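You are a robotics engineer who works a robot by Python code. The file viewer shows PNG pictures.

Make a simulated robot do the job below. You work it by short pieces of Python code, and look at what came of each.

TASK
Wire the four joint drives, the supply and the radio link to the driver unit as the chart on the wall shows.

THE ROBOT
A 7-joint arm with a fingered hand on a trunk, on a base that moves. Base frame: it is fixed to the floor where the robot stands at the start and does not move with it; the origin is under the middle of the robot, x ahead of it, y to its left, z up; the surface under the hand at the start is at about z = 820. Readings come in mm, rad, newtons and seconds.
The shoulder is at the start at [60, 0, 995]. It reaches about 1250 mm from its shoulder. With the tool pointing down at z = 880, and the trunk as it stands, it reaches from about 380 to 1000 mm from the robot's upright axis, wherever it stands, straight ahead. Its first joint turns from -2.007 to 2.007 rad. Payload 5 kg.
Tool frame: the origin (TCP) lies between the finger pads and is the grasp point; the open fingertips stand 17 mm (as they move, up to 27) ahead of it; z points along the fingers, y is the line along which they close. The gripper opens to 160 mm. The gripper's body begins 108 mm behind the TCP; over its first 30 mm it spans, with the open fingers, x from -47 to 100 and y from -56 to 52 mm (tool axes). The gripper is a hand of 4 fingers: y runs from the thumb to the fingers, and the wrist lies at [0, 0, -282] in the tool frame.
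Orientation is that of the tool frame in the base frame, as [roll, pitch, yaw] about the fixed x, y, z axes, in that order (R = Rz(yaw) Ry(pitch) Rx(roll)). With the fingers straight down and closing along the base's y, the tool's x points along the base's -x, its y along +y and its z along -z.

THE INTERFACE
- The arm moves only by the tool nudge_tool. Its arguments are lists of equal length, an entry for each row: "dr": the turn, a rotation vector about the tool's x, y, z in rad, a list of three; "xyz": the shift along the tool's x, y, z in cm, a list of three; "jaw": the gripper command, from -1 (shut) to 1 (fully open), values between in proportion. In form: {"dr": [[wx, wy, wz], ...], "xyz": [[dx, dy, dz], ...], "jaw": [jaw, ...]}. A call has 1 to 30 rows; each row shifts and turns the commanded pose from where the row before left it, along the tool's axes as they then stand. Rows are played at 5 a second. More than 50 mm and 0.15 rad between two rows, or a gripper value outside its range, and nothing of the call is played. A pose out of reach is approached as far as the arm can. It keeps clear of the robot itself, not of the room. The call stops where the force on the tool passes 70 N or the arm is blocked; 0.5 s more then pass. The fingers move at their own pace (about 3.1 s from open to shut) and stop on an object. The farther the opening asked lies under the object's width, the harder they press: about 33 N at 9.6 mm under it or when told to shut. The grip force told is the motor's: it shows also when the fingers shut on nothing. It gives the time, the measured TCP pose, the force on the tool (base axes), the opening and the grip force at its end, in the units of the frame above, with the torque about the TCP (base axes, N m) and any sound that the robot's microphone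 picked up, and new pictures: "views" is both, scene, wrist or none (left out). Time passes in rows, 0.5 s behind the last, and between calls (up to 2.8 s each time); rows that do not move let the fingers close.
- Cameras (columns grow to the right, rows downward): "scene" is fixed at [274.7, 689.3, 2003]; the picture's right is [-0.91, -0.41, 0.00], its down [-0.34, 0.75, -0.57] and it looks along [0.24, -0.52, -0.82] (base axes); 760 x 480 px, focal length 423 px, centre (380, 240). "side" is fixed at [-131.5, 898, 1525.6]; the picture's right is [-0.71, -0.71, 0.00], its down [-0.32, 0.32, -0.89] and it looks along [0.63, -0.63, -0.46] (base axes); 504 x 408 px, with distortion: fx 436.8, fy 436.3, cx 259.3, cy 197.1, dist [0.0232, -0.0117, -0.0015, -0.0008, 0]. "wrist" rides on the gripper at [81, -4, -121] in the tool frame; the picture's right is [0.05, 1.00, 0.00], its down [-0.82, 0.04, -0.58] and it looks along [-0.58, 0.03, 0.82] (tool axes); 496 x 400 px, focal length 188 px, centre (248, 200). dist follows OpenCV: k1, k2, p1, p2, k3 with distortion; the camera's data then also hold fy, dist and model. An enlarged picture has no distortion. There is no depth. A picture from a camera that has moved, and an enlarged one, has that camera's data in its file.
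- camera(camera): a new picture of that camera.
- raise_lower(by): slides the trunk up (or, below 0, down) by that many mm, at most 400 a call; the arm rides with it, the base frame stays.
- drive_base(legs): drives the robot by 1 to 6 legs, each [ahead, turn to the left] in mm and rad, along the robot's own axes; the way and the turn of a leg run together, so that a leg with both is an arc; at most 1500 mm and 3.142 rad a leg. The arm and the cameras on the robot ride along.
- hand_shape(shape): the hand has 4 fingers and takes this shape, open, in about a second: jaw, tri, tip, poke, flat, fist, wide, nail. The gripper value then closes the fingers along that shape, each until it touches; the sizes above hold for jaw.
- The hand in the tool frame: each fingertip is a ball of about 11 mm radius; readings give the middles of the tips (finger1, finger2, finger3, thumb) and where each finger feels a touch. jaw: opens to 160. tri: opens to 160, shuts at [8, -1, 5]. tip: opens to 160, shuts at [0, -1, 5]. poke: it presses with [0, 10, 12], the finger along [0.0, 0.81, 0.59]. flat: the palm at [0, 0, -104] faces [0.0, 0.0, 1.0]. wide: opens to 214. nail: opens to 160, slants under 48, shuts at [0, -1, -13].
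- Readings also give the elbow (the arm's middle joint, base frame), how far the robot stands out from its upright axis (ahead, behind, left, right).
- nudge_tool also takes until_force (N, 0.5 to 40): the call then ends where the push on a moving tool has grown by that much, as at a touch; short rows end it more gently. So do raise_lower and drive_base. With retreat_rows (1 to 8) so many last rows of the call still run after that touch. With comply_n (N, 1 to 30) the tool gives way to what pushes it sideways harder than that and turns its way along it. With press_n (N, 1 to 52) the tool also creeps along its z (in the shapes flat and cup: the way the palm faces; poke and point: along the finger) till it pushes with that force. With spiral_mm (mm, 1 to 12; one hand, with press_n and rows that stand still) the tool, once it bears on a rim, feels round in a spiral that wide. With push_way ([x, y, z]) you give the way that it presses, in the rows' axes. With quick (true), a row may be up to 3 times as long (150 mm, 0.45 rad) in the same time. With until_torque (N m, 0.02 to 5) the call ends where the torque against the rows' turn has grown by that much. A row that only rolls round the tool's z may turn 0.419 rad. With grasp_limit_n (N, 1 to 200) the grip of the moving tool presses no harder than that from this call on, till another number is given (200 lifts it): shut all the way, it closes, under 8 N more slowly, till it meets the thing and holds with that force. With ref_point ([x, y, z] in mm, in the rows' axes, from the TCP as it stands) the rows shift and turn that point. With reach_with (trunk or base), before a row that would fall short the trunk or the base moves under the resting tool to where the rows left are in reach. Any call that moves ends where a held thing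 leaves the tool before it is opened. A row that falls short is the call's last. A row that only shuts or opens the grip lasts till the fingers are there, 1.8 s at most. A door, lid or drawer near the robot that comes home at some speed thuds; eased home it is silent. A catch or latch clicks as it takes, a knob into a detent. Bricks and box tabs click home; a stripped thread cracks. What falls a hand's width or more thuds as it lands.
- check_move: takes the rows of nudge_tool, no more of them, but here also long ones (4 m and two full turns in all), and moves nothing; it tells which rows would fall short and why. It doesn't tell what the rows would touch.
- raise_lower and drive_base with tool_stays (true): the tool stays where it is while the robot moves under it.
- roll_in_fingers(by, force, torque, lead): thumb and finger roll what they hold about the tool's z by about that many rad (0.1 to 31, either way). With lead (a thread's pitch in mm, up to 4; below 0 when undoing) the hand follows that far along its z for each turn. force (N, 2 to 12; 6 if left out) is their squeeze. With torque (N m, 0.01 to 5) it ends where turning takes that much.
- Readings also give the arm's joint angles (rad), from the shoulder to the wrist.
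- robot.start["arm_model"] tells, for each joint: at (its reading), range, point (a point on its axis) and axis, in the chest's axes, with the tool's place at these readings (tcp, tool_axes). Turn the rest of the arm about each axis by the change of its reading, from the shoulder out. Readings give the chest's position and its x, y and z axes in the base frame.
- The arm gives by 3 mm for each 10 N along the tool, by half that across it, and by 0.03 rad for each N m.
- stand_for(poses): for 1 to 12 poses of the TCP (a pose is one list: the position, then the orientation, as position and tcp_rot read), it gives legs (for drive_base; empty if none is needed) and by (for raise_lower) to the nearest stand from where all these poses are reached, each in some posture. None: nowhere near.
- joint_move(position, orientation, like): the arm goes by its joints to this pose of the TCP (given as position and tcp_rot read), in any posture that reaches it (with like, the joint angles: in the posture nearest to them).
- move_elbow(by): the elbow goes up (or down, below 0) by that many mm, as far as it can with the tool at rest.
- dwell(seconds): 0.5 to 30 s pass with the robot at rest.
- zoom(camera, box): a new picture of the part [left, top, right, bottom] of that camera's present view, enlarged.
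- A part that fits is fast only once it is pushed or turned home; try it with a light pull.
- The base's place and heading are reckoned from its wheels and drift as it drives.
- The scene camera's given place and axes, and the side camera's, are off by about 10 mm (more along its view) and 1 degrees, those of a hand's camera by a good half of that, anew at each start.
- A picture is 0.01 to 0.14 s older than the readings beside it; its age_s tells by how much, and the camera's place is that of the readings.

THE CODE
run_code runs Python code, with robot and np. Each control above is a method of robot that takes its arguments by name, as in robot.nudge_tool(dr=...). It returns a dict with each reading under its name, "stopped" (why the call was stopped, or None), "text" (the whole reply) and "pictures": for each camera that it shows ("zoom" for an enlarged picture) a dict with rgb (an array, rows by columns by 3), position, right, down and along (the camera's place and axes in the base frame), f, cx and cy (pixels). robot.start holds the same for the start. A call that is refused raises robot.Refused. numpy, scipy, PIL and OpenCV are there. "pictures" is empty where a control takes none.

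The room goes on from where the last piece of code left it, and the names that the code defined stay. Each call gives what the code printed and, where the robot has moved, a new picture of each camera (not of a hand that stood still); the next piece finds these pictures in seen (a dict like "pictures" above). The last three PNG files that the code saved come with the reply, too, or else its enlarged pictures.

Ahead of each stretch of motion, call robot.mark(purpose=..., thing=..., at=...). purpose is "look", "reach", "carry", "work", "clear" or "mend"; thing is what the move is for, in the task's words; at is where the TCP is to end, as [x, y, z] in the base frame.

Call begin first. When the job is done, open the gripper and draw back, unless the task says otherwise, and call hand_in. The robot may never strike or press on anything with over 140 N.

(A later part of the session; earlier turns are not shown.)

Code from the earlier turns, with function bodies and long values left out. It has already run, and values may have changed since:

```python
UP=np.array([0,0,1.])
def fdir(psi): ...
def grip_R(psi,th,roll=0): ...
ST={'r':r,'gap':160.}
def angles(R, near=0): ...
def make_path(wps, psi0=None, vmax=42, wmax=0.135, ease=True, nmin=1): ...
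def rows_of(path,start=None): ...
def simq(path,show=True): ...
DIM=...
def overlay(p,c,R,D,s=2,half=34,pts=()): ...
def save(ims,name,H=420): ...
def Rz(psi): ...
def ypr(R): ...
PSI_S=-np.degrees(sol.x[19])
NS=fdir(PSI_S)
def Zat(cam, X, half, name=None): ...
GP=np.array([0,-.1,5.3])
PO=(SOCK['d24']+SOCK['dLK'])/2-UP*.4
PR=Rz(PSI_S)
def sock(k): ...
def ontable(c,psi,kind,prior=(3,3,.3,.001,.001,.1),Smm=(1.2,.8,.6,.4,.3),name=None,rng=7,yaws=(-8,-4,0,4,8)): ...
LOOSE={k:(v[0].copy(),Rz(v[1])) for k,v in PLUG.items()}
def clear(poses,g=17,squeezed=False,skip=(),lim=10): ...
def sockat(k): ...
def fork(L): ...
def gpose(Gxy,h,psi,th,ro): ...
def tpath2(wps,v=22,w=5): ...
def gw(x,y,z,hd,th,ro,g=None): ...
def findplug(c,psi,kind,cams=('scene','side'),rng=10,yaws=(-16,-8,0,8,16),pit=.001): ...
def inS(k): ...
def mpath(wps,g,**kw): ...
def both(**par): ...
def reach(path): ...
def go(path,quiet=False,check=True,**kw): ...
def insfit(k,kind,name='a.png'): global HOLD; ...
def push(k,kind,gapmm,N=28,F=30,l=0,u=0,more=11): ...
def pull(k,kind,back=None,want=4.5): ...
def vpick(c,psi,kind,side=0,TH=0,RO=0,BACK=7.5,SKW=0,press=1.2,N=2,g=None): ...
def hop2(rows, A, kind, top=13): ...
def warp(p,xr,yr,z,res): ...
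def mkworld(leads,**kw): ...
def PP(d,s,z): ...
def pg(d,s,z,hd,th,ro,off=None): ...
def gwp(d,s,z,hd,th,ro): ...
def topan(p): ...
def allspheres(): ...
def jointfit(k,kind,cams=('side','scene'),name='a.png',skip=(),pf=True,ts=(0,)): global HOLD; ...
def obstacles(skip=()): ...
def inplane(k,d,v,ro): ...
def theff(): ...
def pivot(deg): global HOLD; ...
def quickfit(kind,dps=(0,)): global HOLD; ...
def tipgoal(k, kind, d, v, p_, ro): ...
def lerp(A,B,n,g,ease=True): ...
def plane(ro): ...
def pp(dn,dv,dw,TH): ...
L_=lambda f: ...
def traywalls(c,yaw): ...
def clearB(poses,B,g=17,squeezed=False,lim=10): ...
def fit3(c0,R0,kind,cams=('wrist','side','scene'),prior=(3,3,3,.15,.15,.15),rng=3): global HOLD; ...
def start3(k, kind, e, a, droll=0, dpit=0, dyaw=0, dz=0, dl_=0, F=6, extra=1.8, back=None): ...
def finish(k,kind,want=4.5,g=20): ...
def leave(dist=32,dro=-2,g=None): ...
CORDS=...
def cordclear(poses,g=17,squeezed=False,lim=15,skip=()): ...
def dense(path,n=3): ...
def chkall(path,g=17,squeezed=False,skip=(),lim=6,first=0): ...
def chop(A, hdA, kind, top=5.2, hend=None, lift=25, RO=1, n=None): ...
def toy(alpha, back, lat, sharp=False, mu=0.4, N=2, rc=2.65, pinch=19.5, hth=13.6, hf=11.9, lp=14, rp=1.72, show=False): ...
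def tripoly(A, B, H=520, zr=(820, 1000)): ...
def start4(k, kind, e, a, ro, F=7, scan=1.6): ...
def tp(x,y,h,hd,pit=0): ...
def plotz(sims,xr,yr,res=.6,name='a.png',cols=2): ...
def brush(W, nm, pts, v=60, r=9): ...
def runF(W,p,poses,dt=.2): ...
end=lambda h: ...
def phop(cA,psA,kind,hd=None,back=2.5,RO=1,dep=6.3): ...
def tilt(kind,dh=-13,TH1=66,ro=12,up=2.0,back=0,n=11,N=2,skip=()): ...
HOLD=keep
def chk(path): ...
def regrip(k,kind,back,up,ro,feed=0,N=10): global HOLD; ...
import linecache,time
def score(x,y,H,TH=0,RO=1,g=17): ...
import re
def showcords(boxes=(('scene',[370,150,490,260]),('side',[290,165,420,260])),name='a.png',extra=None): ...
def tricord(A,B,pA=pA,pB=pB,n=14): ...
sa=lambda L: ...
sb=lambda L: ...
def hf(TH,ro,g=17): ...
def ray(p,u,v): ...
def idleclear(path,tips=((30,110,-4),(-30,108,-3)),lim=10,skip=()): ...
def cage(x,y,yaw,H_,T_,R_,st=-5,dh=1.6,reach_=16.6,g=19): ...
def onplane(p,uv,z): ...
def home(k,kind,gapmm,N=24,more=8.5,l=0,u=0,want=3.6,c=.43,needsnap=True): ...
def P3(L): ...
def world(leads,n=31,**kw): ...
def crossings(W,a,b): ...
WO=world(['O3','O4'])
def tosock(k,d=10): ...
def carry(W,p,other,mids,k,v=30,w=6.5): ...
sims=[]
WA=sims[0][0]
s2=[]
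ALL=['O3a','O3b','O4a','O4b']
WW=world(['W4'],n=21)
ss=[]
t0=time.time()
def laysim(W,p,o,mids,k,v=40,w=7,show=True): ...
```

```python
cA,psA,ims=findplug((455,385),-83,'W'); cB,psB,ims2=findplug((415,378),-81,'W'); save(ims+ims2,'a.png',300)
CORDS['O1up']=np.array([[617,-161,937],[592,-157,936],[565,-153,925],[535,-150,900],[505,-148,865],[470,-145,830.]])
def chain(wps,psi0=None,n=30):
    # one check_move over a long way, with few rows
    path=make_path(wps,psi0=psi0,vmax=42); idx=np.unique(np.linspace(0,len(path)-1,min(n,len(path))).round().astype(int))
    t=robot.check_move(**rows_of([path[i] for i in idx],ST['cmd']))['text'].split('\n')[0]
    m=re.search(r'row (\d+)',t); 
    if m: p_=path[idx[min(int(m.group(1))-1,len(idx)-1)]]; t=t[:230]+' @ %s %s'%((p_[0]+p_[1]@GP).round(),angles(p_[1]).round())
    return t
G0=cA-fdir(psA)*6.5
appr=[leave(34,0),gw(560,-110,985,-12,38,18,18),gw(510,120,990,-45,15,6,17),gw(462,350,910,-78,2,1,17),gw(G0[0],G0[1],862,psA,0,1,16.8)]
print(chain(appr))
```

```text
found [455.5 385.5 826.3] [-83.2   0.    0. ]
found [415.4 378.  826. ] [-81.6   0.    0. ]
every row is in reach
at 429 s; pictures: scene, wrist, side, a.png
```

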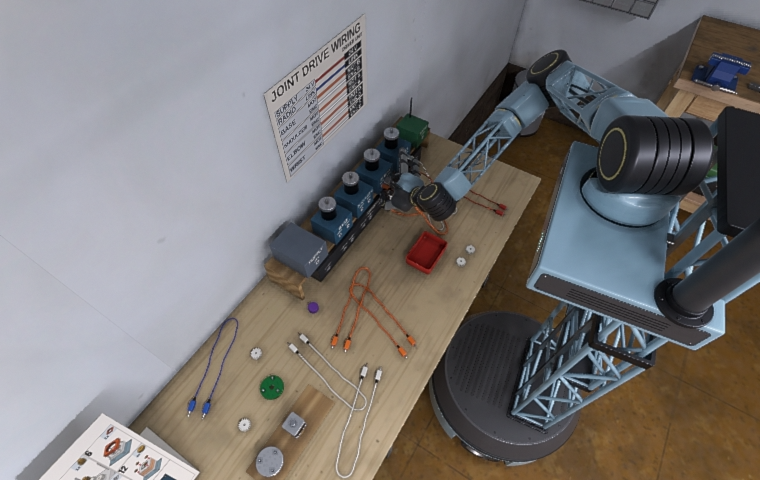

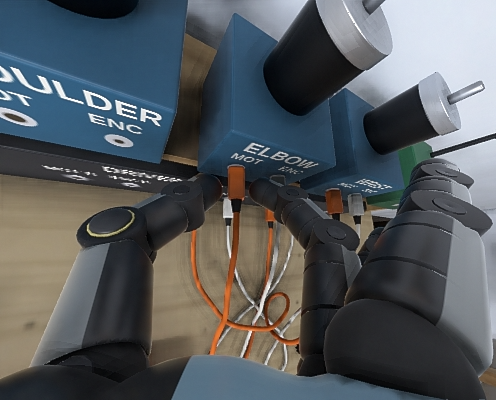

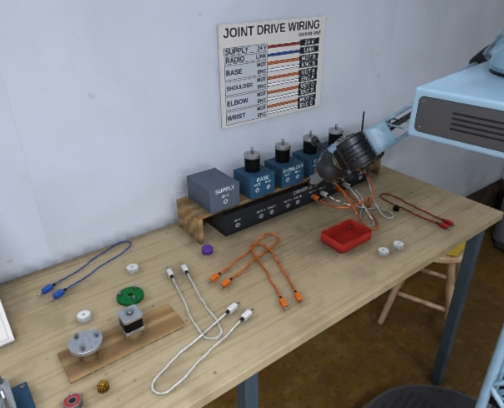

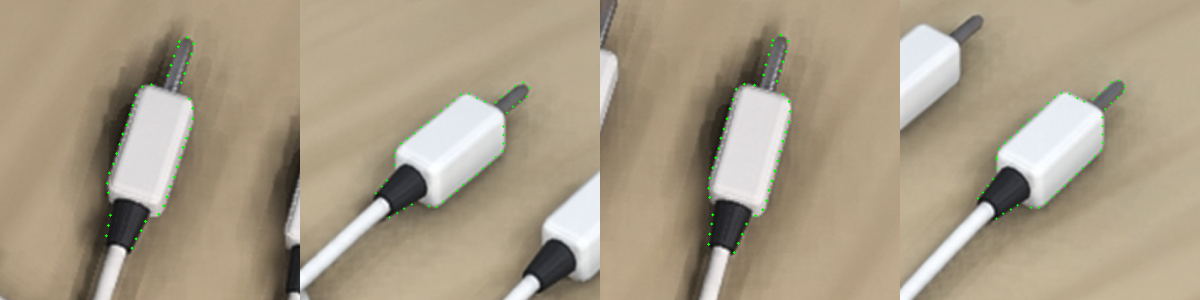

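```python
def chainw(wps):
    path=[(w[0],grip_R(*w[1:4]),w[4]) for w in wps]
    t=robot.check_move(**rows_of(path,ST['cmd']))['text'].split('\n')[0]; return t[:330]
T=sock('dEB')-NS*19.5
for t in (53,56,59):
    for ro in (15,18,21,24):
        R=grip_R(PSI_S,t,ro); pose=(T-R@GP,R)
        a=clear([pose],g=10,squeezed=True,skip=('dEB',),lim=8); b=clear([(pose[0]-NS*3,R)],g=19,skip=('dEB',),lim=6); f_=lambda d:{k:v for k,v in d.items() if not (k.startswith('driver') and ('tip' in k or 'nail' in k))}
        print(t,ro,f_(a),f_(b),cordclear([pose],g=10,squeezed=True,lim=4),cordclear([pose],g=19,lim=2))
rest=[gw(415,384,840,-82,0,1),gw(415,384,841,-90,33,8),gw(415,384,842,-95,66,12),gw(420,400,1000,-85,62,8),gw(430,390,1300,-78,60,4),gw(425,300,1400,-75,60,2),gw(385,150,1385,-72,60,2),gw(395,105,1300,-68,58,3),gw(470,40,1080,-48,55,8),gw(545,-30,920,-18,55,16),gwp(50,34,846,PSI_S,56,21)]
print(chainw(appr+rest))
```

```text
53 15 {'table/tnail': 5.7, 'table/ttip': 7.7, 'dEC/f3': 2.9, 'dECboot/f3': -2.9, 'driver/f1': -7.3, 'shelf/f1': 5.2} {'table/tnail': 4.5, 'EMboot/f1': 4.4} {} {'O1up/f1': -0.5}
53 18 {'table/tnail': 5.0, 'table/ttip': 6.8, 'dEC/f3': 3.0, 'dECboot/f3': -1.6, 'driver/f1': -4.0, 'shelf/f1': 3.1, 'module/f1': 5.0} {'table/tnail': 3.6, 'table/ttip': 5.4, 'EM/f1': 3.2, 'EMboot/f1': 0.4, 'EE/f1': 2.8} {} {'O1up/f1': -2.4}
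53 21 {'table/tnail': 4.3, 'table/ttip': 5.9, 'dEC/f3': 4.4, 'dECboot/f3': 1.9, 'EM/f1': 6.7, 'driver/f1': 0.0, 'shelf/f1': 2.3, 'module/f1': 1.3} {'table/tnail': 2.7, 'table/ttip': 4.3, 'EM/f1': -0.9, 'EMboot/f1': -3.6, 'EE/f1': -1.2, 'EEboot/f1': 4.8} {} {'O1up/f1': -4.9}
53 24 {'table/tDIP': 7.4, 'table/tnail': 3.7, 'table/ttip': 5.1, 'dEC/f3': 7.2, 'dECboot/f3': 6.4, 'EM/f1': 5.5, 'driver/f1': 4.0, 'shelf/f1': 2.3, 'module/f1': -2.5} {'table/tDIP': 5.6, 'table/tnail': 1.8, 'table/ttip': 3.3, 'EM/f1': -4.6, 'EMboot/f1': -7.7, 'EE/f1': -1.7, 'EEboot/f1': 4.2} {} {'O1up/f1': -8.1}
56 15 {'table/tnail': 6.0, 'table/ttip': 7.7, 'dEC/f3': 1.7, 'dECboot/f3': -3.6, 'driver/f1': -5.7, 'shelf/f1': 5.9} {'table/tnail': 4.8} {} {'O1up/f1': 0.5}
56 18 {'table/tnail': 5.3, 'table/ttip': 6.8, 'dEC/f3': 1.8, 'dECboot/f3': -2.7, 'driver/f1': -2.6, 'shelf/f1': 4.2, 'module/f1': 5.1} {'table/tnail': 3.9, 'table/ttip': 5.4, 'EM/f1': 5.3, 'EMboot/f1': 2.7, 'EE/f1': 2.9} {} {'O1up/f1': -1.3}
56 21 {'table/tDIP': 7.8, 'table/tnail': 4.6, 'table/ttip': 5.9, 'dEC/f3': 2.8, 'dECboot/f3': 0.7, 'EM/f1': 7.5, 'driver/f1': 1.2, 'shelf/f1': 3.6, 'module/f1': 1.1} {'table/tnail': 3.0, 'table/ttip': 4.3, 'EM/f1': 1.0, 'EMboot/f1': -1.7, 'EE/f1': -1.3, 'EEboot/f1': 4.1} {} {'O1up/f1': -3.7}
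56 24 {'table/tDIP': 6.2, 'table/tnail': 4.0, 'table/ttip': 5.1, 'dEC/f3': 5.6, 'dECboot/f3': 5.2, 'EM/f1': 5.7, 'driver/f1': 5.1, 'shelf/f1': 3.6, 'module/f1': -2.5} {'table/tDIP': 4.4, 'table/tnail': 2.1, 'table/ttip': 3.2, 'EM/f1': -2.9, 'EMboot/f1': -6.1, 'EE/f1': -1.7, 'EEboot/f1': 3.6} {} {'O1up/f1': -6.8}
59 15 {'table/tnail': 6.4, 'table/ttip': 7.6, 'dEC/f3': 0.4, 'dECboot/f3': -4.1, 'driver/f1': -4.1, 'shelf/f1': 6.8} {'table/tnail': 5.2} {} {'O1up/f1': 1.5}
59 18 {'table/tnail': 5.6, 'table/ttip': 6.7, 'tray/plate': 6.9, 'dEC/f3': 0.5, 'dECboot/f3': -3.5, 'driver/f1': -1.2, 'shelf/f1': 5.4, 'module/f1': 5.0} {'table/tnail': 4.2, 'table/ttip': 5.4, 'EMboot/f1': 5.0, 'EE/f1': 3.0} {} {'O1up/f1': -0.1}
59 21 {'table/tDIP': 6.6, 'table/tnail': 4.9, 'table/ttip': 5.9, 'tray/plate': 5.5, 'dEC/f3': 1.3, 'dECboot/f3': -0.3, 'driver/f1': 2.4, 'shelf/f1': 5.0, 'module/f1': 1.1} {'table/tDIP': 5.0, 'table/tnail': 3.3, 'table/ttip': 4.3, 'tray/plate': 5.5, 'EM/f1': 3.1, 'EMboot/f1': 0.3, 'EE/f1': -1.3, 'EEboot/f1': 3.7} {} {'O1up/f1': -2.5}
59 24 {'table/tDIP': 5.0, 'table/tnail': 4.3, 'table/tMCP': 6.3, 'table/ttip': 5.0, 'tray/plate': 4.2, 'dEC/f3': 4.0, 'dECboot/f3': 4.1, 'EM/f1': 6.1, 'driver/f1': 6.2, 'shelf/f1': 5.0, 'module/f1': -2.2} {'table/tDIP': 3.2, 'table/tnail': 2.5, 'table/ttip': 3.2, 'tray/plate': 4.2, 'EM/f1': -0.9, 'EMboot/f1': -4.4, 'EE/f1': -1.7, 'EEboot/f1': 3.1} {} {'O1up/f1': -5.6}
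every row is in reach
at 429 s; pictures: scene, wrist, side
```

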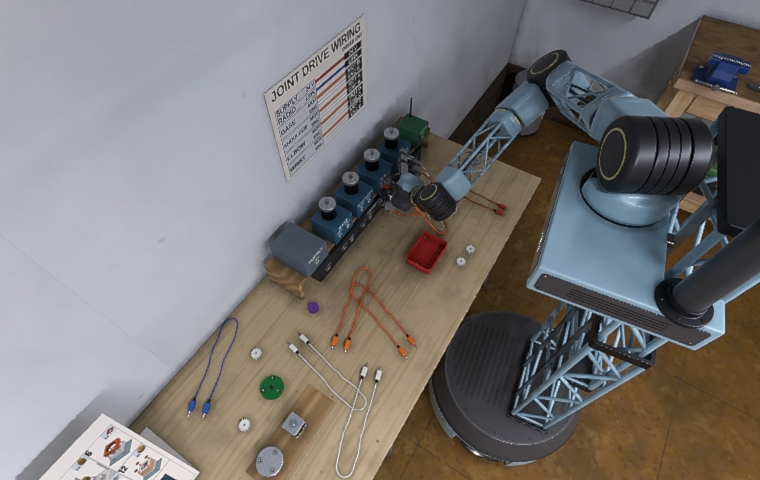

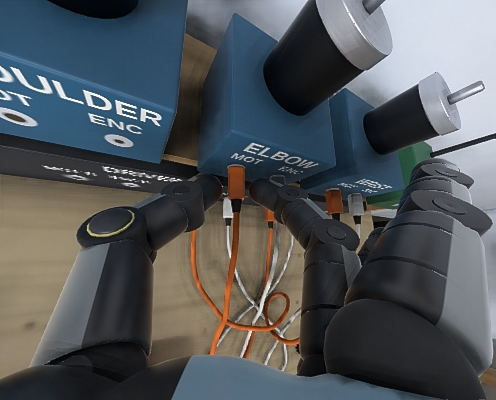

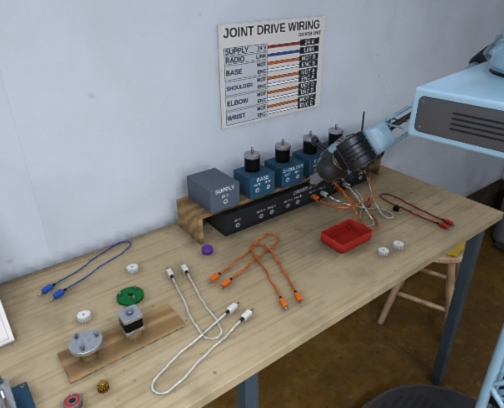

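```python
LOOSE['W4a']=(cA,Rz(psA)); LOOSE['W4b']=(cB,Rz(psB))
path=make_path(appr); chkall(path,g=19,lim=8,first=1)
robot.mark(purpose='reach',thing='base encoder lead (white), first plug',at=path[-1][0].round().tolist())
r=go(path)
cA,psA,i1=ontable(cA,psA,'W'); cB,psB,i2=ontable(cB,psB,'W'); save([i1,i2],'a.png',420)
```

```text
19 rows {} {'O1up/ttip': 11.7}
19 rows: every row is in reach
t 435.8 P [453.9 395.  867.9] ang [-83.1   0.3   1.1] F [-0.3, -0.2, 0.1] T [-0.01, -0.01, -0.03] gap 17.5 grip 0.2 stop None
    fingertips: [[30.0, 124.0, -15.7], [0.2, 20.5, 6.8], [-29.7, 124.6, -15.6], [-0.1, -21.1, 4.1]]
    joint angles: [0.175, 1.909, 1.176, 1.854, 1.143, -1.314, 1.682]
    elbow: [524.7, -39.4, 1284.4]
    joints allow a turn about the tool's z of: [0.0, -4.887]
    off aim [-0.6   2.27 -1.01] [-0.4   0.16  0.06]
on table [454.75 383.51 825.94] [-82.7  -0.   -0. ]
on table [414.8  376.05 825.65] [-81.5  -0.    0. ]
at 436 s; pictures: scene, wrist, side, a.png
```

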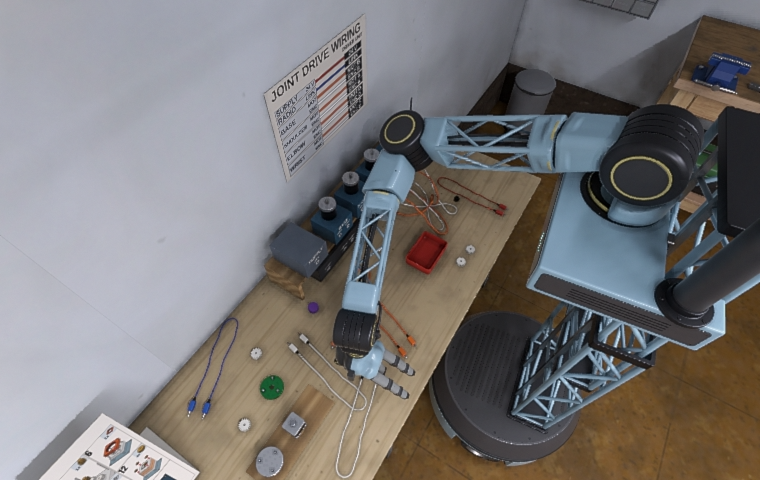

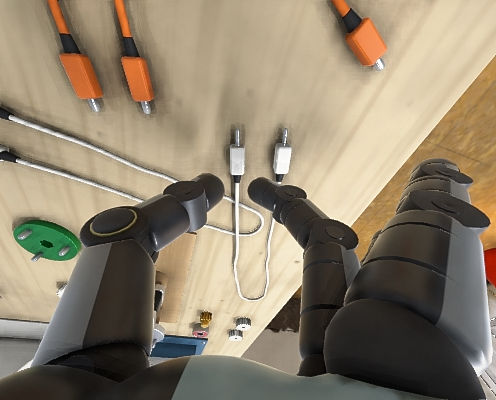

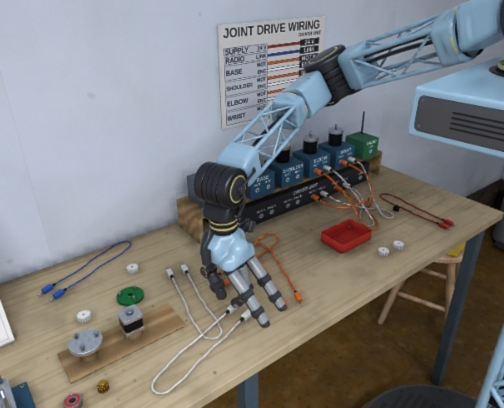

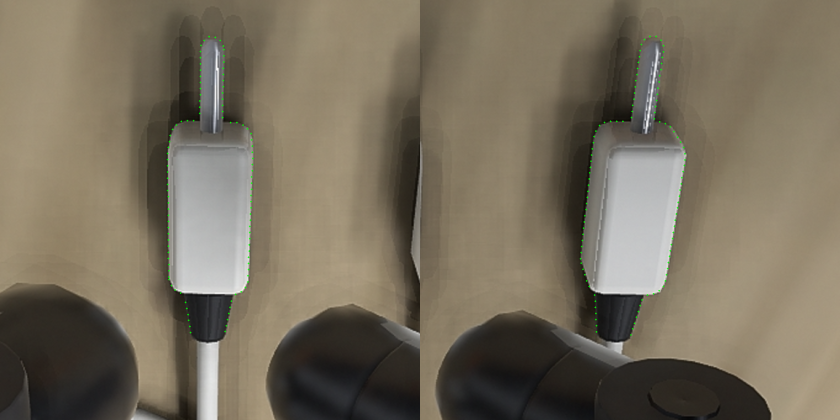

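```python
LOOSE.pop('W4a'); LOOSE['W4b']=(cB,Rz(psB))
cc,RR,i1=vpick(cA,psA,'W',side=.4,RO=1,BACK=7,g=16.3,N=2.2); save([i1],'a.png',420)
```

```text
9 rows: every row is in reach
t 438.1 P [455.7 389.6 839.3] ang [-83.1   0.2   0.9] F [0.5, 0.4, 3.5] T [0.03, -0.1, 0.02] gap 10.4 grip 2.1 stop None
    mean force: [1.21, -0.04, 3.5]
    fingertips: [[29.4, 116.0, -7.5], [-0.4, 15.5, 6.2], [-30.1, 116.3, -7.7], [0.0, -18.3, 3.8]]
    touch: [-, [0.0, 5.6, 6.3], -, [-0.4, -16.5, 13.6]]
    joint angles: [0.152, 1.887, 1.105, 1.82, 1.141, -1.227, 1.696]
    elbow: [529.6, -32.3, 1292.6]
    joints allow a turn about the tool's z of: [0.175, -4.887]
    off aim [0.03 1.52 0.87] [-0.28 -0.   -0.29]
   tip heights f1 27.9 f2 12.3 f3 27.9 thumb 14.1
plug [455.4 384.4 826.7] [-83.3  -0.    0.1] tool c [ 5.99 -0.18 11.78] h by touch [0.3, 9.8]
   over top: finger -0.5 thumb 0.9 | from front: 18.9 19.1
at 438 s; pictures: scene, wrist, side, a.png
```

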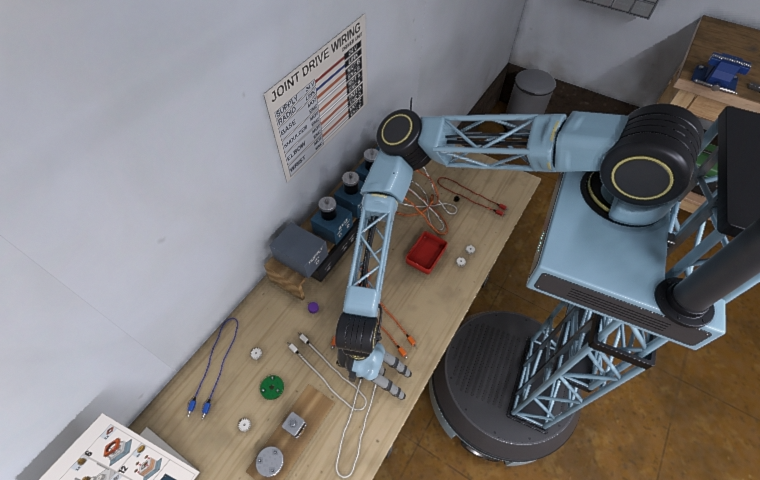

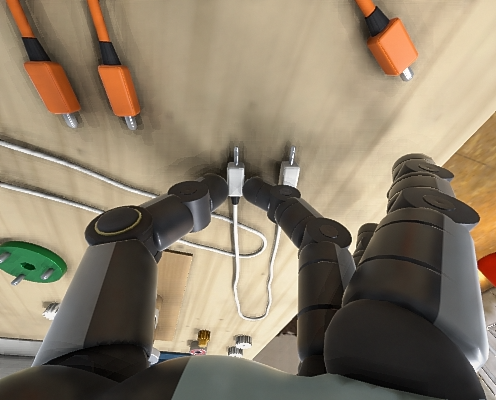

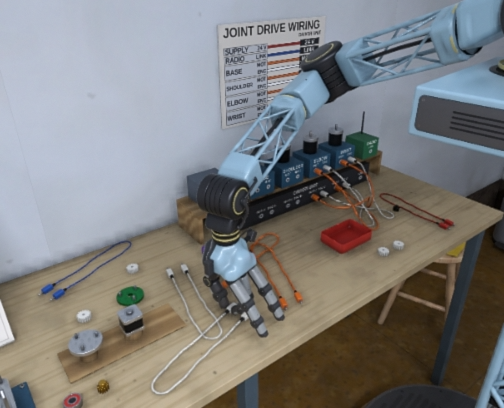

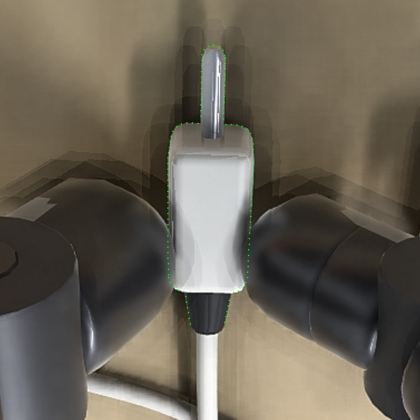

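```python
cB,psB,i2=ontable(cB+[.6,.9,.5],psB,'W',rng=3,yaws=(-3,0,3))
robot.mark(purpose='carry',thing='base encoder lead (white), first plug: firm up the grip',at=[415,380,845])
cc,RR,i1=phop(cB,psB,'W',hd=psB-1); save([i2,i1],'a.png',420)
```

```text
on table [413.99 377.14 826.25] [-81.5  -0.    0. ]
{'W4b/ttip': 0.6, 'W4b/ftip': 1.9} {}
10 rows: every row is in reach
t 440.2 P [414.2 378.1 845.3] ang [-82.5   0.2   1.1] F [0.6, -0.1, 1.0] T [0.03, 0.01, -0.01] gap 9.3 grip 1.8 stop None
    fingertips: [[30.0, 114.6, -7.0], [-0.4, 15.5, 6.2], [-30.1, 115.2, -6.9], [0.0, -17.3, 4.4]]
    touch: [-, [0.0, 6.7, 6.6], -, [-0.1, -5.8, 3.8]]
    joint angles: [0.161, 1.885, 1.075, 1.913, 1.105, -1.241, 1.778]
    elbow: [529.6, -36.8, 1293.3]
    joints allow a turn about the tool's z of: [0.175, -5.061]
    off aim [-0.57  0.58  0.39] [-0.15  0.17 -0.19]
   tip heights f1 33.5 f2 18.2 f3 33.2 thumb 19.3
plug [413.8 372.4 839.5] [-82.3   1.1   4.5] tool c [ 6.95 -0.    4.75] h by touch [1.3, -1.7]
   over top: finger -6.5 thumb -7.6 | from front: 20.0 19.9
at 440 s; pictures: scene, wrist, side, a.png
```

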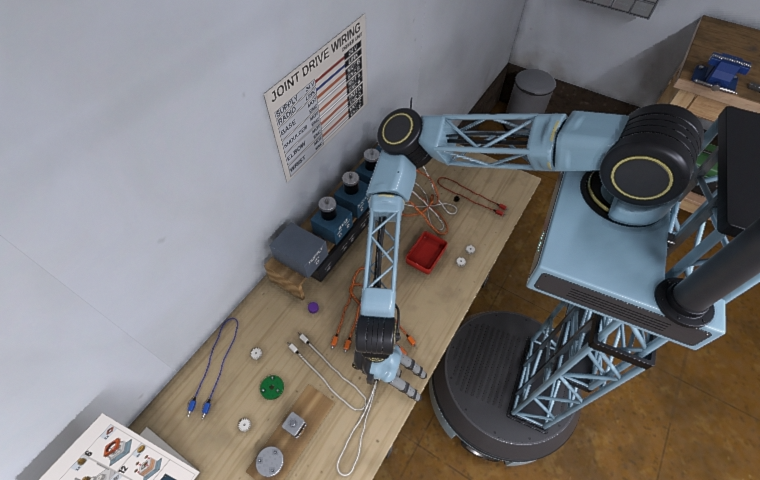

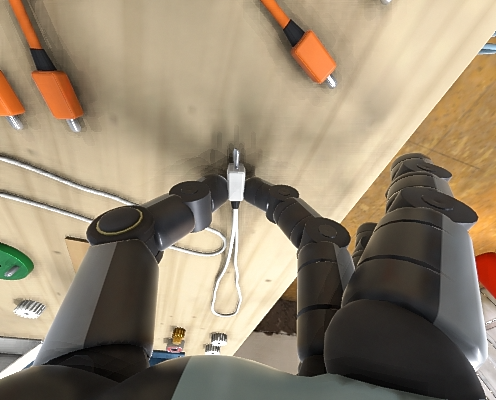

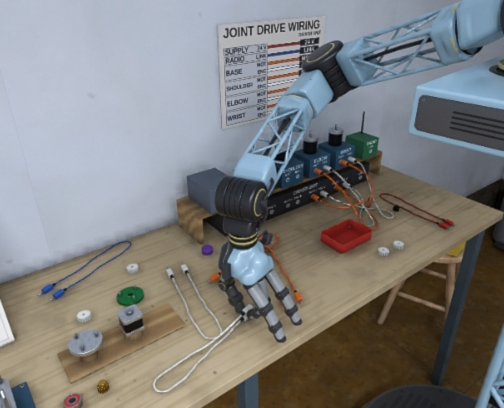

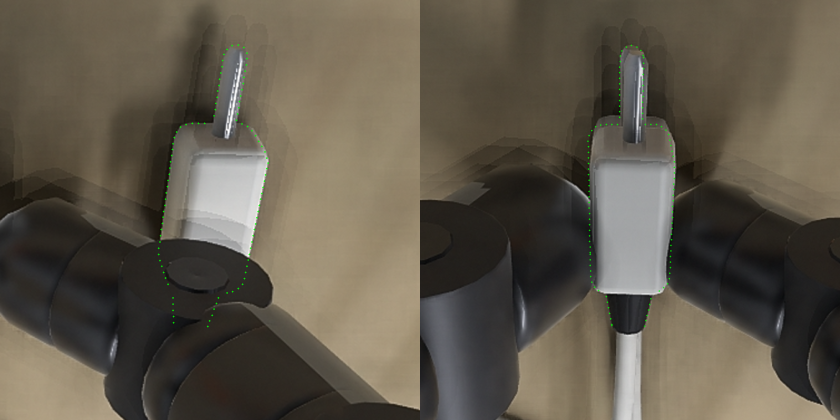

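```python
A,hd0,*_=ST['G']; print(chainw([gw(A[0],A[1],840,hd0,t,1+11*t/68) for t in (20,40,55,68)]))
cc,RR=tilt('W',dh=0,TH1=68,ro=12,up=1.2,N=2,skip=('W4b',))
```

```text
every row is in reach
{'table/tnail': 1.8, 'table/ttip': 3.7, 'table/tDIP': 2.9} {}
12 rows: every row is in reach
t 445.9 P [413.6 384.1 842.5] ang [-82.5  66.5  11.8] F [0.1, 0.3, 0.2] T [0.01, -0.02, 0.02] gap 8.3 grip 2.5 stop None
    fingertips: [[30.0, 114.6, -7.0], [0.0, 12.6, 6.2], [-30.1, 115.2, -6.9], [0.8, -15.6, 4.2]]
    touch: [-, [-0.3, 6.5, 5.7], -, [-1.3, -7.5, 4.3]]
    joint angles: [-0.871, 1.765, 0.391, 0.96, 2.251, -1.716, 1.295]
    elbow: [356.7, 380.2, 1328.8]
    joints allow a turn about the tool's z of: [0.349, -0.175]
    off aim [1.01 0.73 1.07] [ 1.36 -0.05 -0.54]
   tip heights f1 75.6 f2 22.7 f3 21.7 thumb 18.5
quick: score 0.54 th_eff 62.1   over top: finger -6.8 thumb -7.6 | from front: 18.2 19.6
plug [415.7 374.4 842.2] [-81.   -4.2  -9.2] th_eff 62.1 skew 0.8   over top: finger -7.3 thumb -7.8 | from front: 17.8 19.2
at 446 s; pictures: scene, wrist, side, a.png
```

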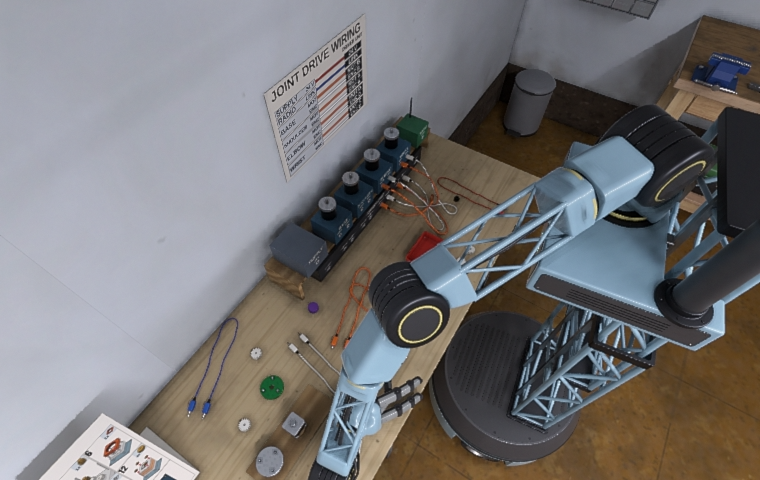

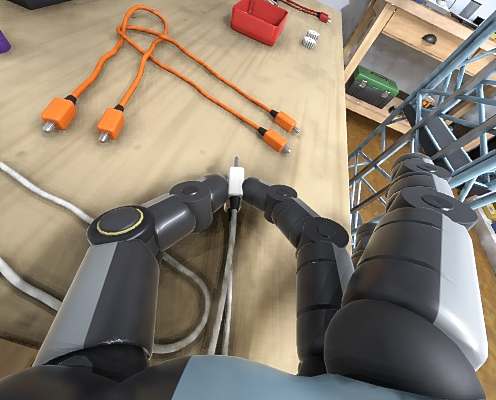

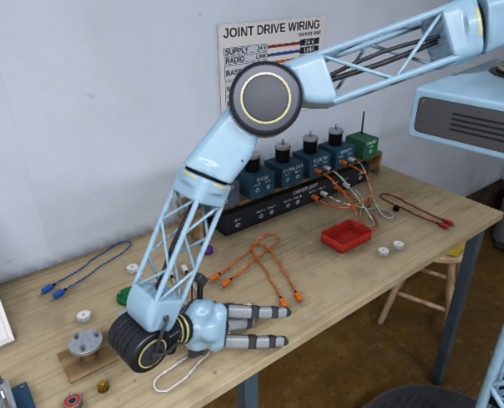

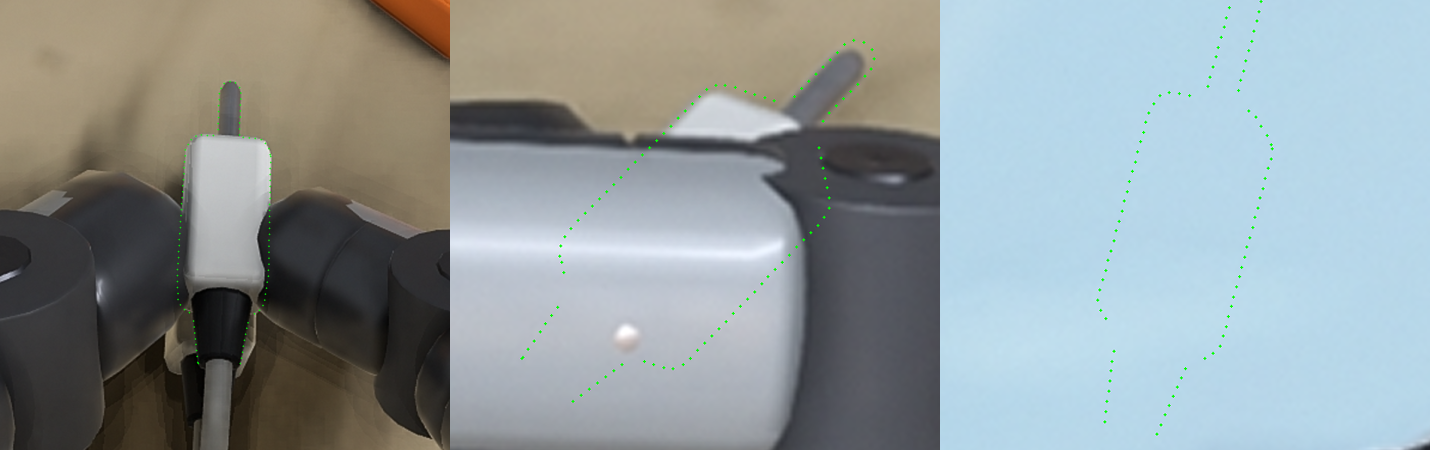

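```python
up1=[gw(416,385,885,-82,62,10),gw(425,400,1010,-80,58,8),gw(435,392,1280,-77,62,4),gw(432,320,1395,-74,66,2),gw(405,200,1405,-72,66,2),gw(392,150,1400,-72,66,2)]
dn=[gw(398,115,1310,-68,62,3),gw(470,45,1085,-48,56,8),gw(548,-5,905,-20,55,16),gw(590,-60,853,-11,56,21),gwp(42,34,845,PSI_S-3,57,22.5)]
path=mpath(up1,0,vmax=44); print(len(path),chk(path)); print(chainw(up1+dn)); q=simq(path)
```

```text
19 every row is in reach
every row is in reach
[[-0.83  1.7   0.43  1.05  2.22 -1.69  1.35  0.  ]
 [-0.77  1.52  0.49  1.28  2.2  -1.64  1.43  0.  ]
 [-0.73  1.36  0.53  1.42  2.22 -1.66  1.45  0.  ]
 [-0.72  1.21  0.54  1.52  2.25 -1.7   1.44  0.  ]
 [-0.73  1.07  0.53  1.59  2.3  -1.76  1.4   0.  ]
 [-0.75  0.92  0.51  1.64  2.33 -1.82  1.34  0.  ]
 [-0.76  0.76  0.46  1.75  2.34 -1.84  1.28  0.  ]
 [-0.73  0.6   0.42  1.96  2.33 -1.76  1.25  0.  ]
 [-0.69  0.47  0.4   2.18  2.32 -1.64  1.26  0.  ]
 [-0.68  0.42  0.37  2.29  2.31 -1.57  1.28  0.  ]]
[-0.68  0.42  0.37  2.29  2.31 -1.57  1.28  0.  ] max step 0.13
at 446 s; pictures: scene, wrist, side
```

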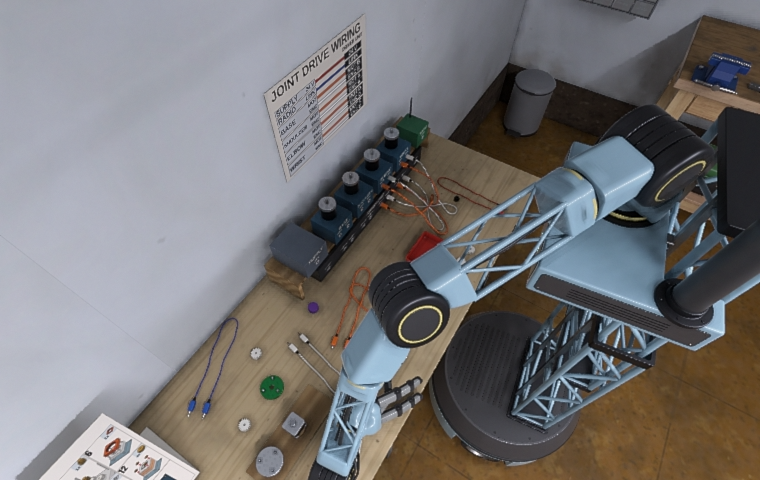

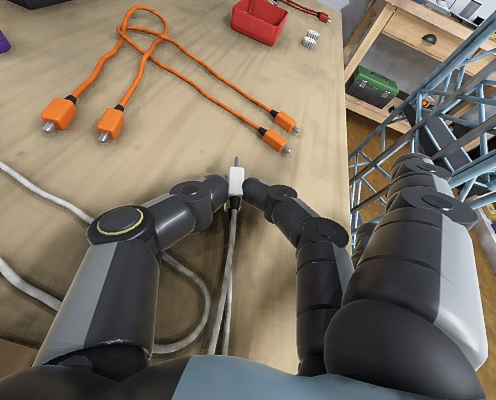

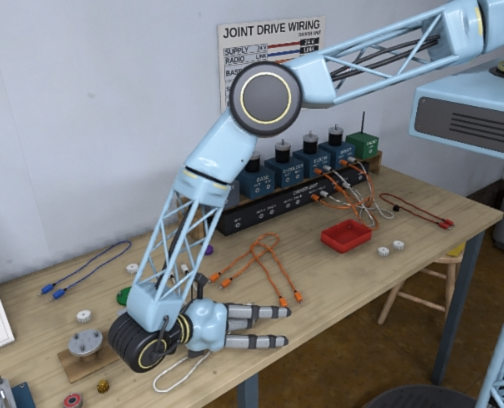

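```python
A=ST['cmd']; LOOSE.pop('W4b',None)
robot.mark(purpose='carry',thing='base encoder lead (white) to driver ENC B',at=sockat('dEB'))
r=go([(A[0]+UP*.6,A[1],0)]+path,grasp_limit_n=13)
t0_,(p_,c_,R__)=quickfit('W',dps=(-6,0,6)); save([overlay(p_,c_,R__,DIM['W']),Zat('side',np.array([390,190,900.]),150)['rgb'],Zat('scene',np.array([390,190,880.]),150)['rgb']],'a.png',480)
```

```text
20 rows: every row is in reach
t 450.5 P [ 391.2  137.9 1395.6] ang [-72.2  64.3   1.6] F [-1.6, 0.0, -0.7] T [-0.02, 0.01, 0.02] gap 4.5 grip 13.1 stop None
    fingertips: [[30.0, 97.9, 4.7], [-0.8, 11.2, 6.1], [-29.5, 94.6, 4.0], [-0.2, -14.0, 3.3]]
    touch: [-, [0.2, 6.0, 5.2], -, [-0.7, -6.4, 4.3]]
    joint angles: [-0.487, 0.431, 0.557, 2.323, 2.269, -1.58, 1.337]
    elbow: [261.5, 134.9, 1903.3]
    joints allow a turn about the tool's z of: [1.745, -4.538]
    off aim [  1.83 -15.14  -6.96] [ 1.55  0.22 -0.24]
quick: score 0.52 th_eff 60.5   over top: finger -7.1 thumb -8.1 | from front: 17.1 17.5
at 452 s; pictures: scene, wrist, side, a.png
```

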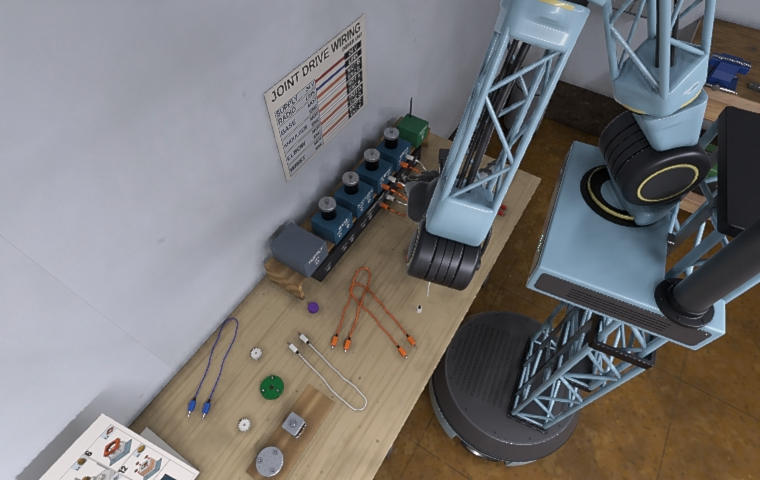

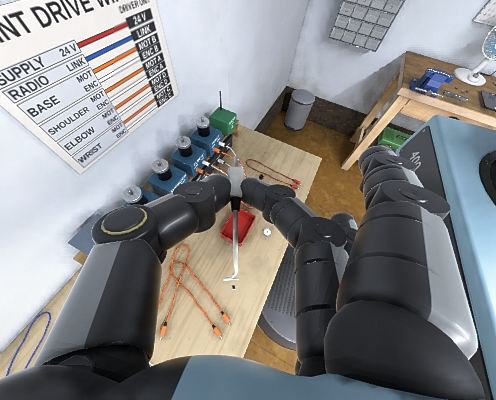

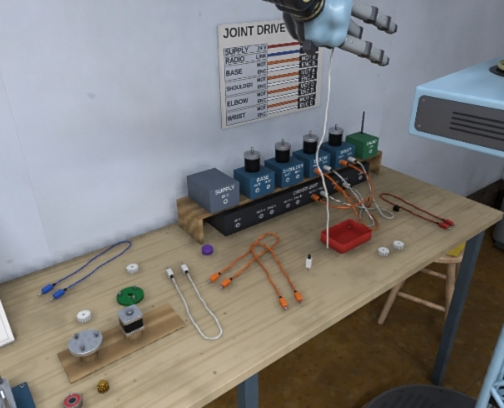

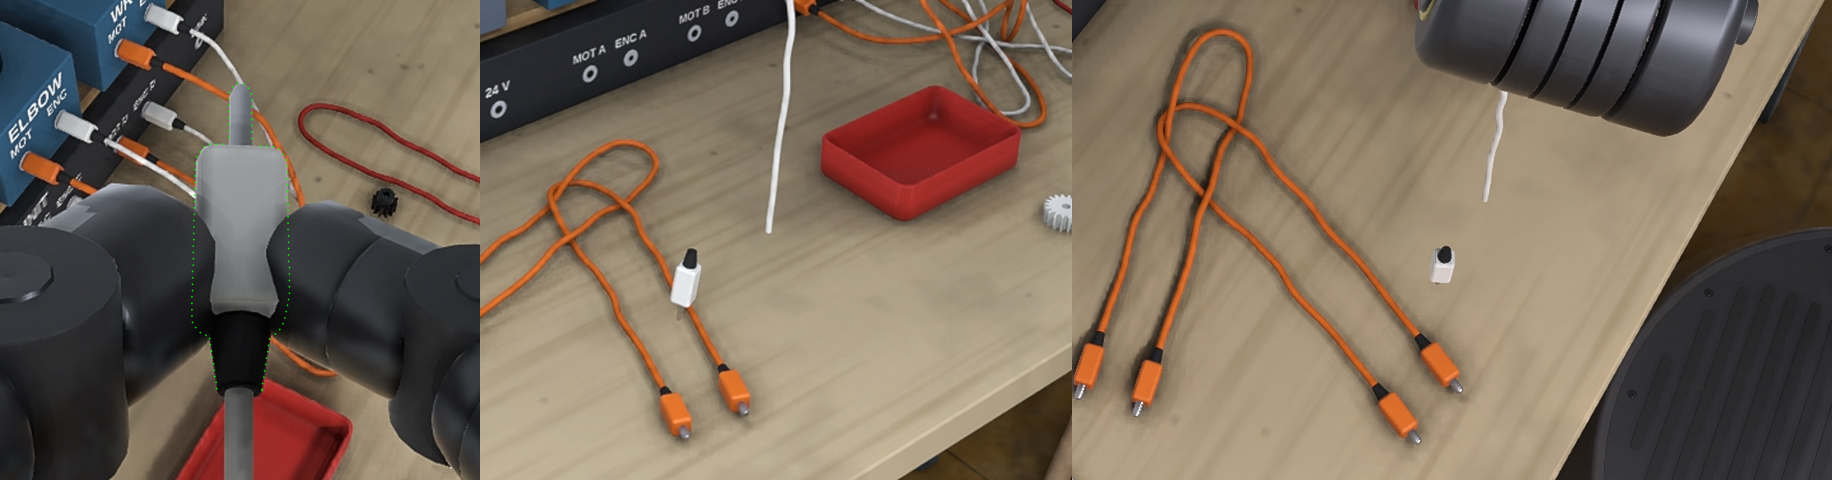

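```python
pa=Zat('side',np.array([390,190,900.]),110); pb=Zat('scene',np.array([390,190,880.]),110)
save([pa['rgb'],pb['rgb']],'a.png',560); print(ST['r']['text'])
```

```text
t: 450.5
position: [391.2, 137.9, 1395.6]
tcp_rot: [3.078, -1.121, -1.202]
force: [-1.6, 0.0, -0.7]
ft_torque: [-0.02, 0.01, 0.02]
finger_gap: 4.5
finger_force: 13.1
shape: tip
fingertips: [[30.0, 97.9, 4.7], [-0.8, 11.2, 6.1], [-29.5, 94.6, 4.0], [-0.2, -14.0, 3.3]]
touch: [-, [0.2, 6.0, 5.2], -, [-0.7, -6.4, 4.3]]
joint angles: [-0.487, 0.431, 0.557, 2.323, 2.269, -1.58, 1.337]
elbow: [261.5, 134.9, 1903.3]
joints allow a turn about the tool's z of: [1.745, -4.538]
trunk travel left (down, up): [-822.0, 168.0]
robot x, y, heading: [1.0, 0.1, -0.001]
stands out: [452.0, 310.0, 443.0, 350.0]
chest position: [-0.7, 0.5, 1467.1]
chest axes: [[1.0, 0.0001, 0.0003], [-0.0001, 1.0, 0.0], [-0.0003, 0.0, 1.0]]
at 455 s; pictures: a.png
```

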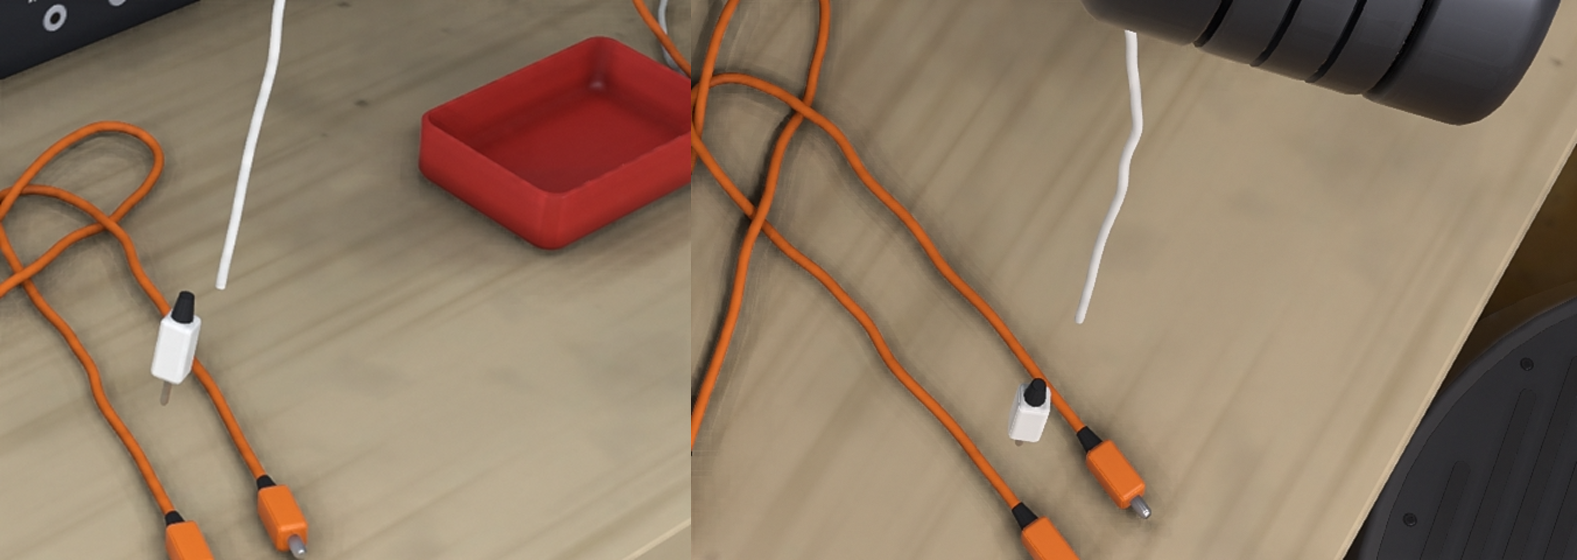

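```python
ST['pan']=(PO,PR); ST['RO']=ro=22
Pg,Rg=tipgoal('dEB','W',9,0,57.5-theff(),ro); tp=Pg+Rg@(HOLD[0]+HOLD[1][:,0]*27); Q=Rz(-2.5); Pg,Rg=tp+Q@(Pg-tp),Q@Rg; ag=angles(Rg); print(ag)
p1=[(*gpose((x,y),z-820.2,-72,66,2),0) for x,y,z in ((389,149.5,1398),(383,148,1393),(375,146,1386),(368,144,1378),(363,142,1372),(361,141,1367),(360,140,1362),(360,140,1357),(360,140,1352),(361,139,1346),(362,138,1338))]
keep=(ST['P'].copy(),ST['R'].copy()); ST['P'],ST['R']=p1[-1][:2]
p2=mpath([gw(385,112,1260,-67,62,3),gw(470,48,1075,-48,56,8),gw(548,0,905,-22,55,15),gw(586,-56,856,-13,56.5,20.5),(Pg,*ag,0)],0,vmax=40)
ST['P'],ST['R']=keep; path=p1+p2
chkall(path,g=10,squeezed=True,lim=8); print(chk(path))
```

```text
[-10.33  57.5   22.  ]
29 rows {'tray/palm': 6.7, 'table/tnail': 5.5, 'table/ttip': 6.6, 'table/tDIP': 7.6} {'O2lo/f3': 4.7, 'O1up/f3': 10.0, 'O1up/f1': 10.4}
every row is in reach
at 457 s; pictures: scene, wrist, side
```

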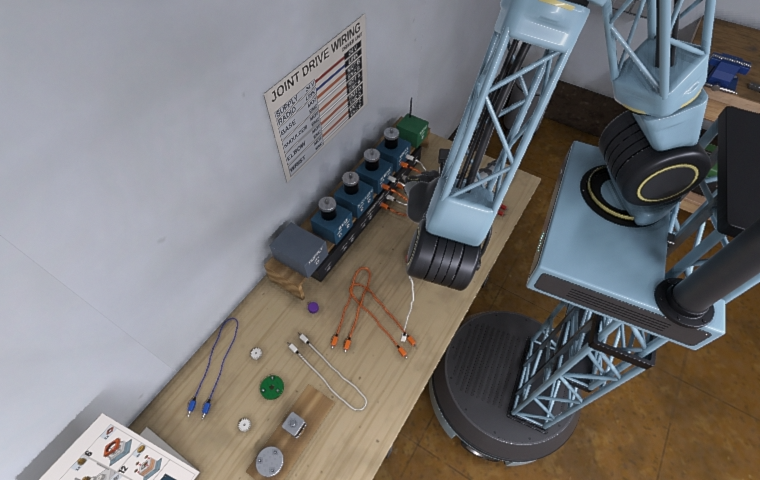

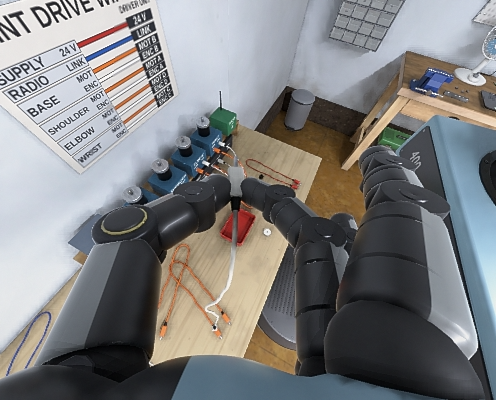

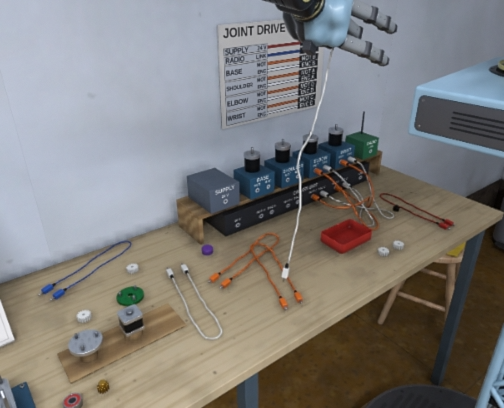

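```python
p1=[(*gpose((x,y),z-820.2,-72,66,2),0) for x,y,z in ((389,149.5,1398),(383,147,1393),(375,144,1386),(368,141,1379),(363,138,1374),(361,136,1370),(360,135,1366),(360,135,1362),(360,135,1358),(360,135,1354),(360,135,1350),(361,135,1345),(362,136,1338))]
path=p1+p2
r=go(path,grasp_limit_n=11)
e,a=jointfit('dEB','W')
```

```text
31 rows: every row is in reach
t 467.7 P [615.8 -86.5 837.1] ang [-10.5  57.3  20.3] F [-3.8, 4.9, 15.5] T [0.14, -0.08, 0.03] gap 6.0 grip 10.7 stop None
    fingertips: [[29.6, 94.8, 5.6], [0.3, 13.5, 6.3], [-29.5, 94.6, 4.0], [-0.1, -10.8, 3.0]]
    touch: [-, [0.0, 9.1, 5.0], -, [-4.3, -8.0, 11.1]]
    joint angles: [-0.403, 1.641, -0.262, 2.012, 0.524, -1.285, 1.721]
    elbow: [519.4, 182.8, 1390.3]
    joints allow a turn about the tool's z of: [2.443, -1.047]
    off aim [ -1.56   0.15 -10.16] [ 1.68 -0.23 -0.26]
panel shift [ 1.07 -1.56  0.48] turn [ 0.02  0.07 -0.08] R 7.14 dEA:48/0.03 dMB:48/0.03
pts [94, 22, 10] th_eff 60.3 skew 11.4   over top: finger -7.7 thumb -9.9 | from front: 19.2 14.7
dEB pin tip: in -11.66 left 3.82 up -10.48 | yaw 7.1 pitch(up) -6.5
at 468 s; pictures: scene, wrist, side, a.png
```

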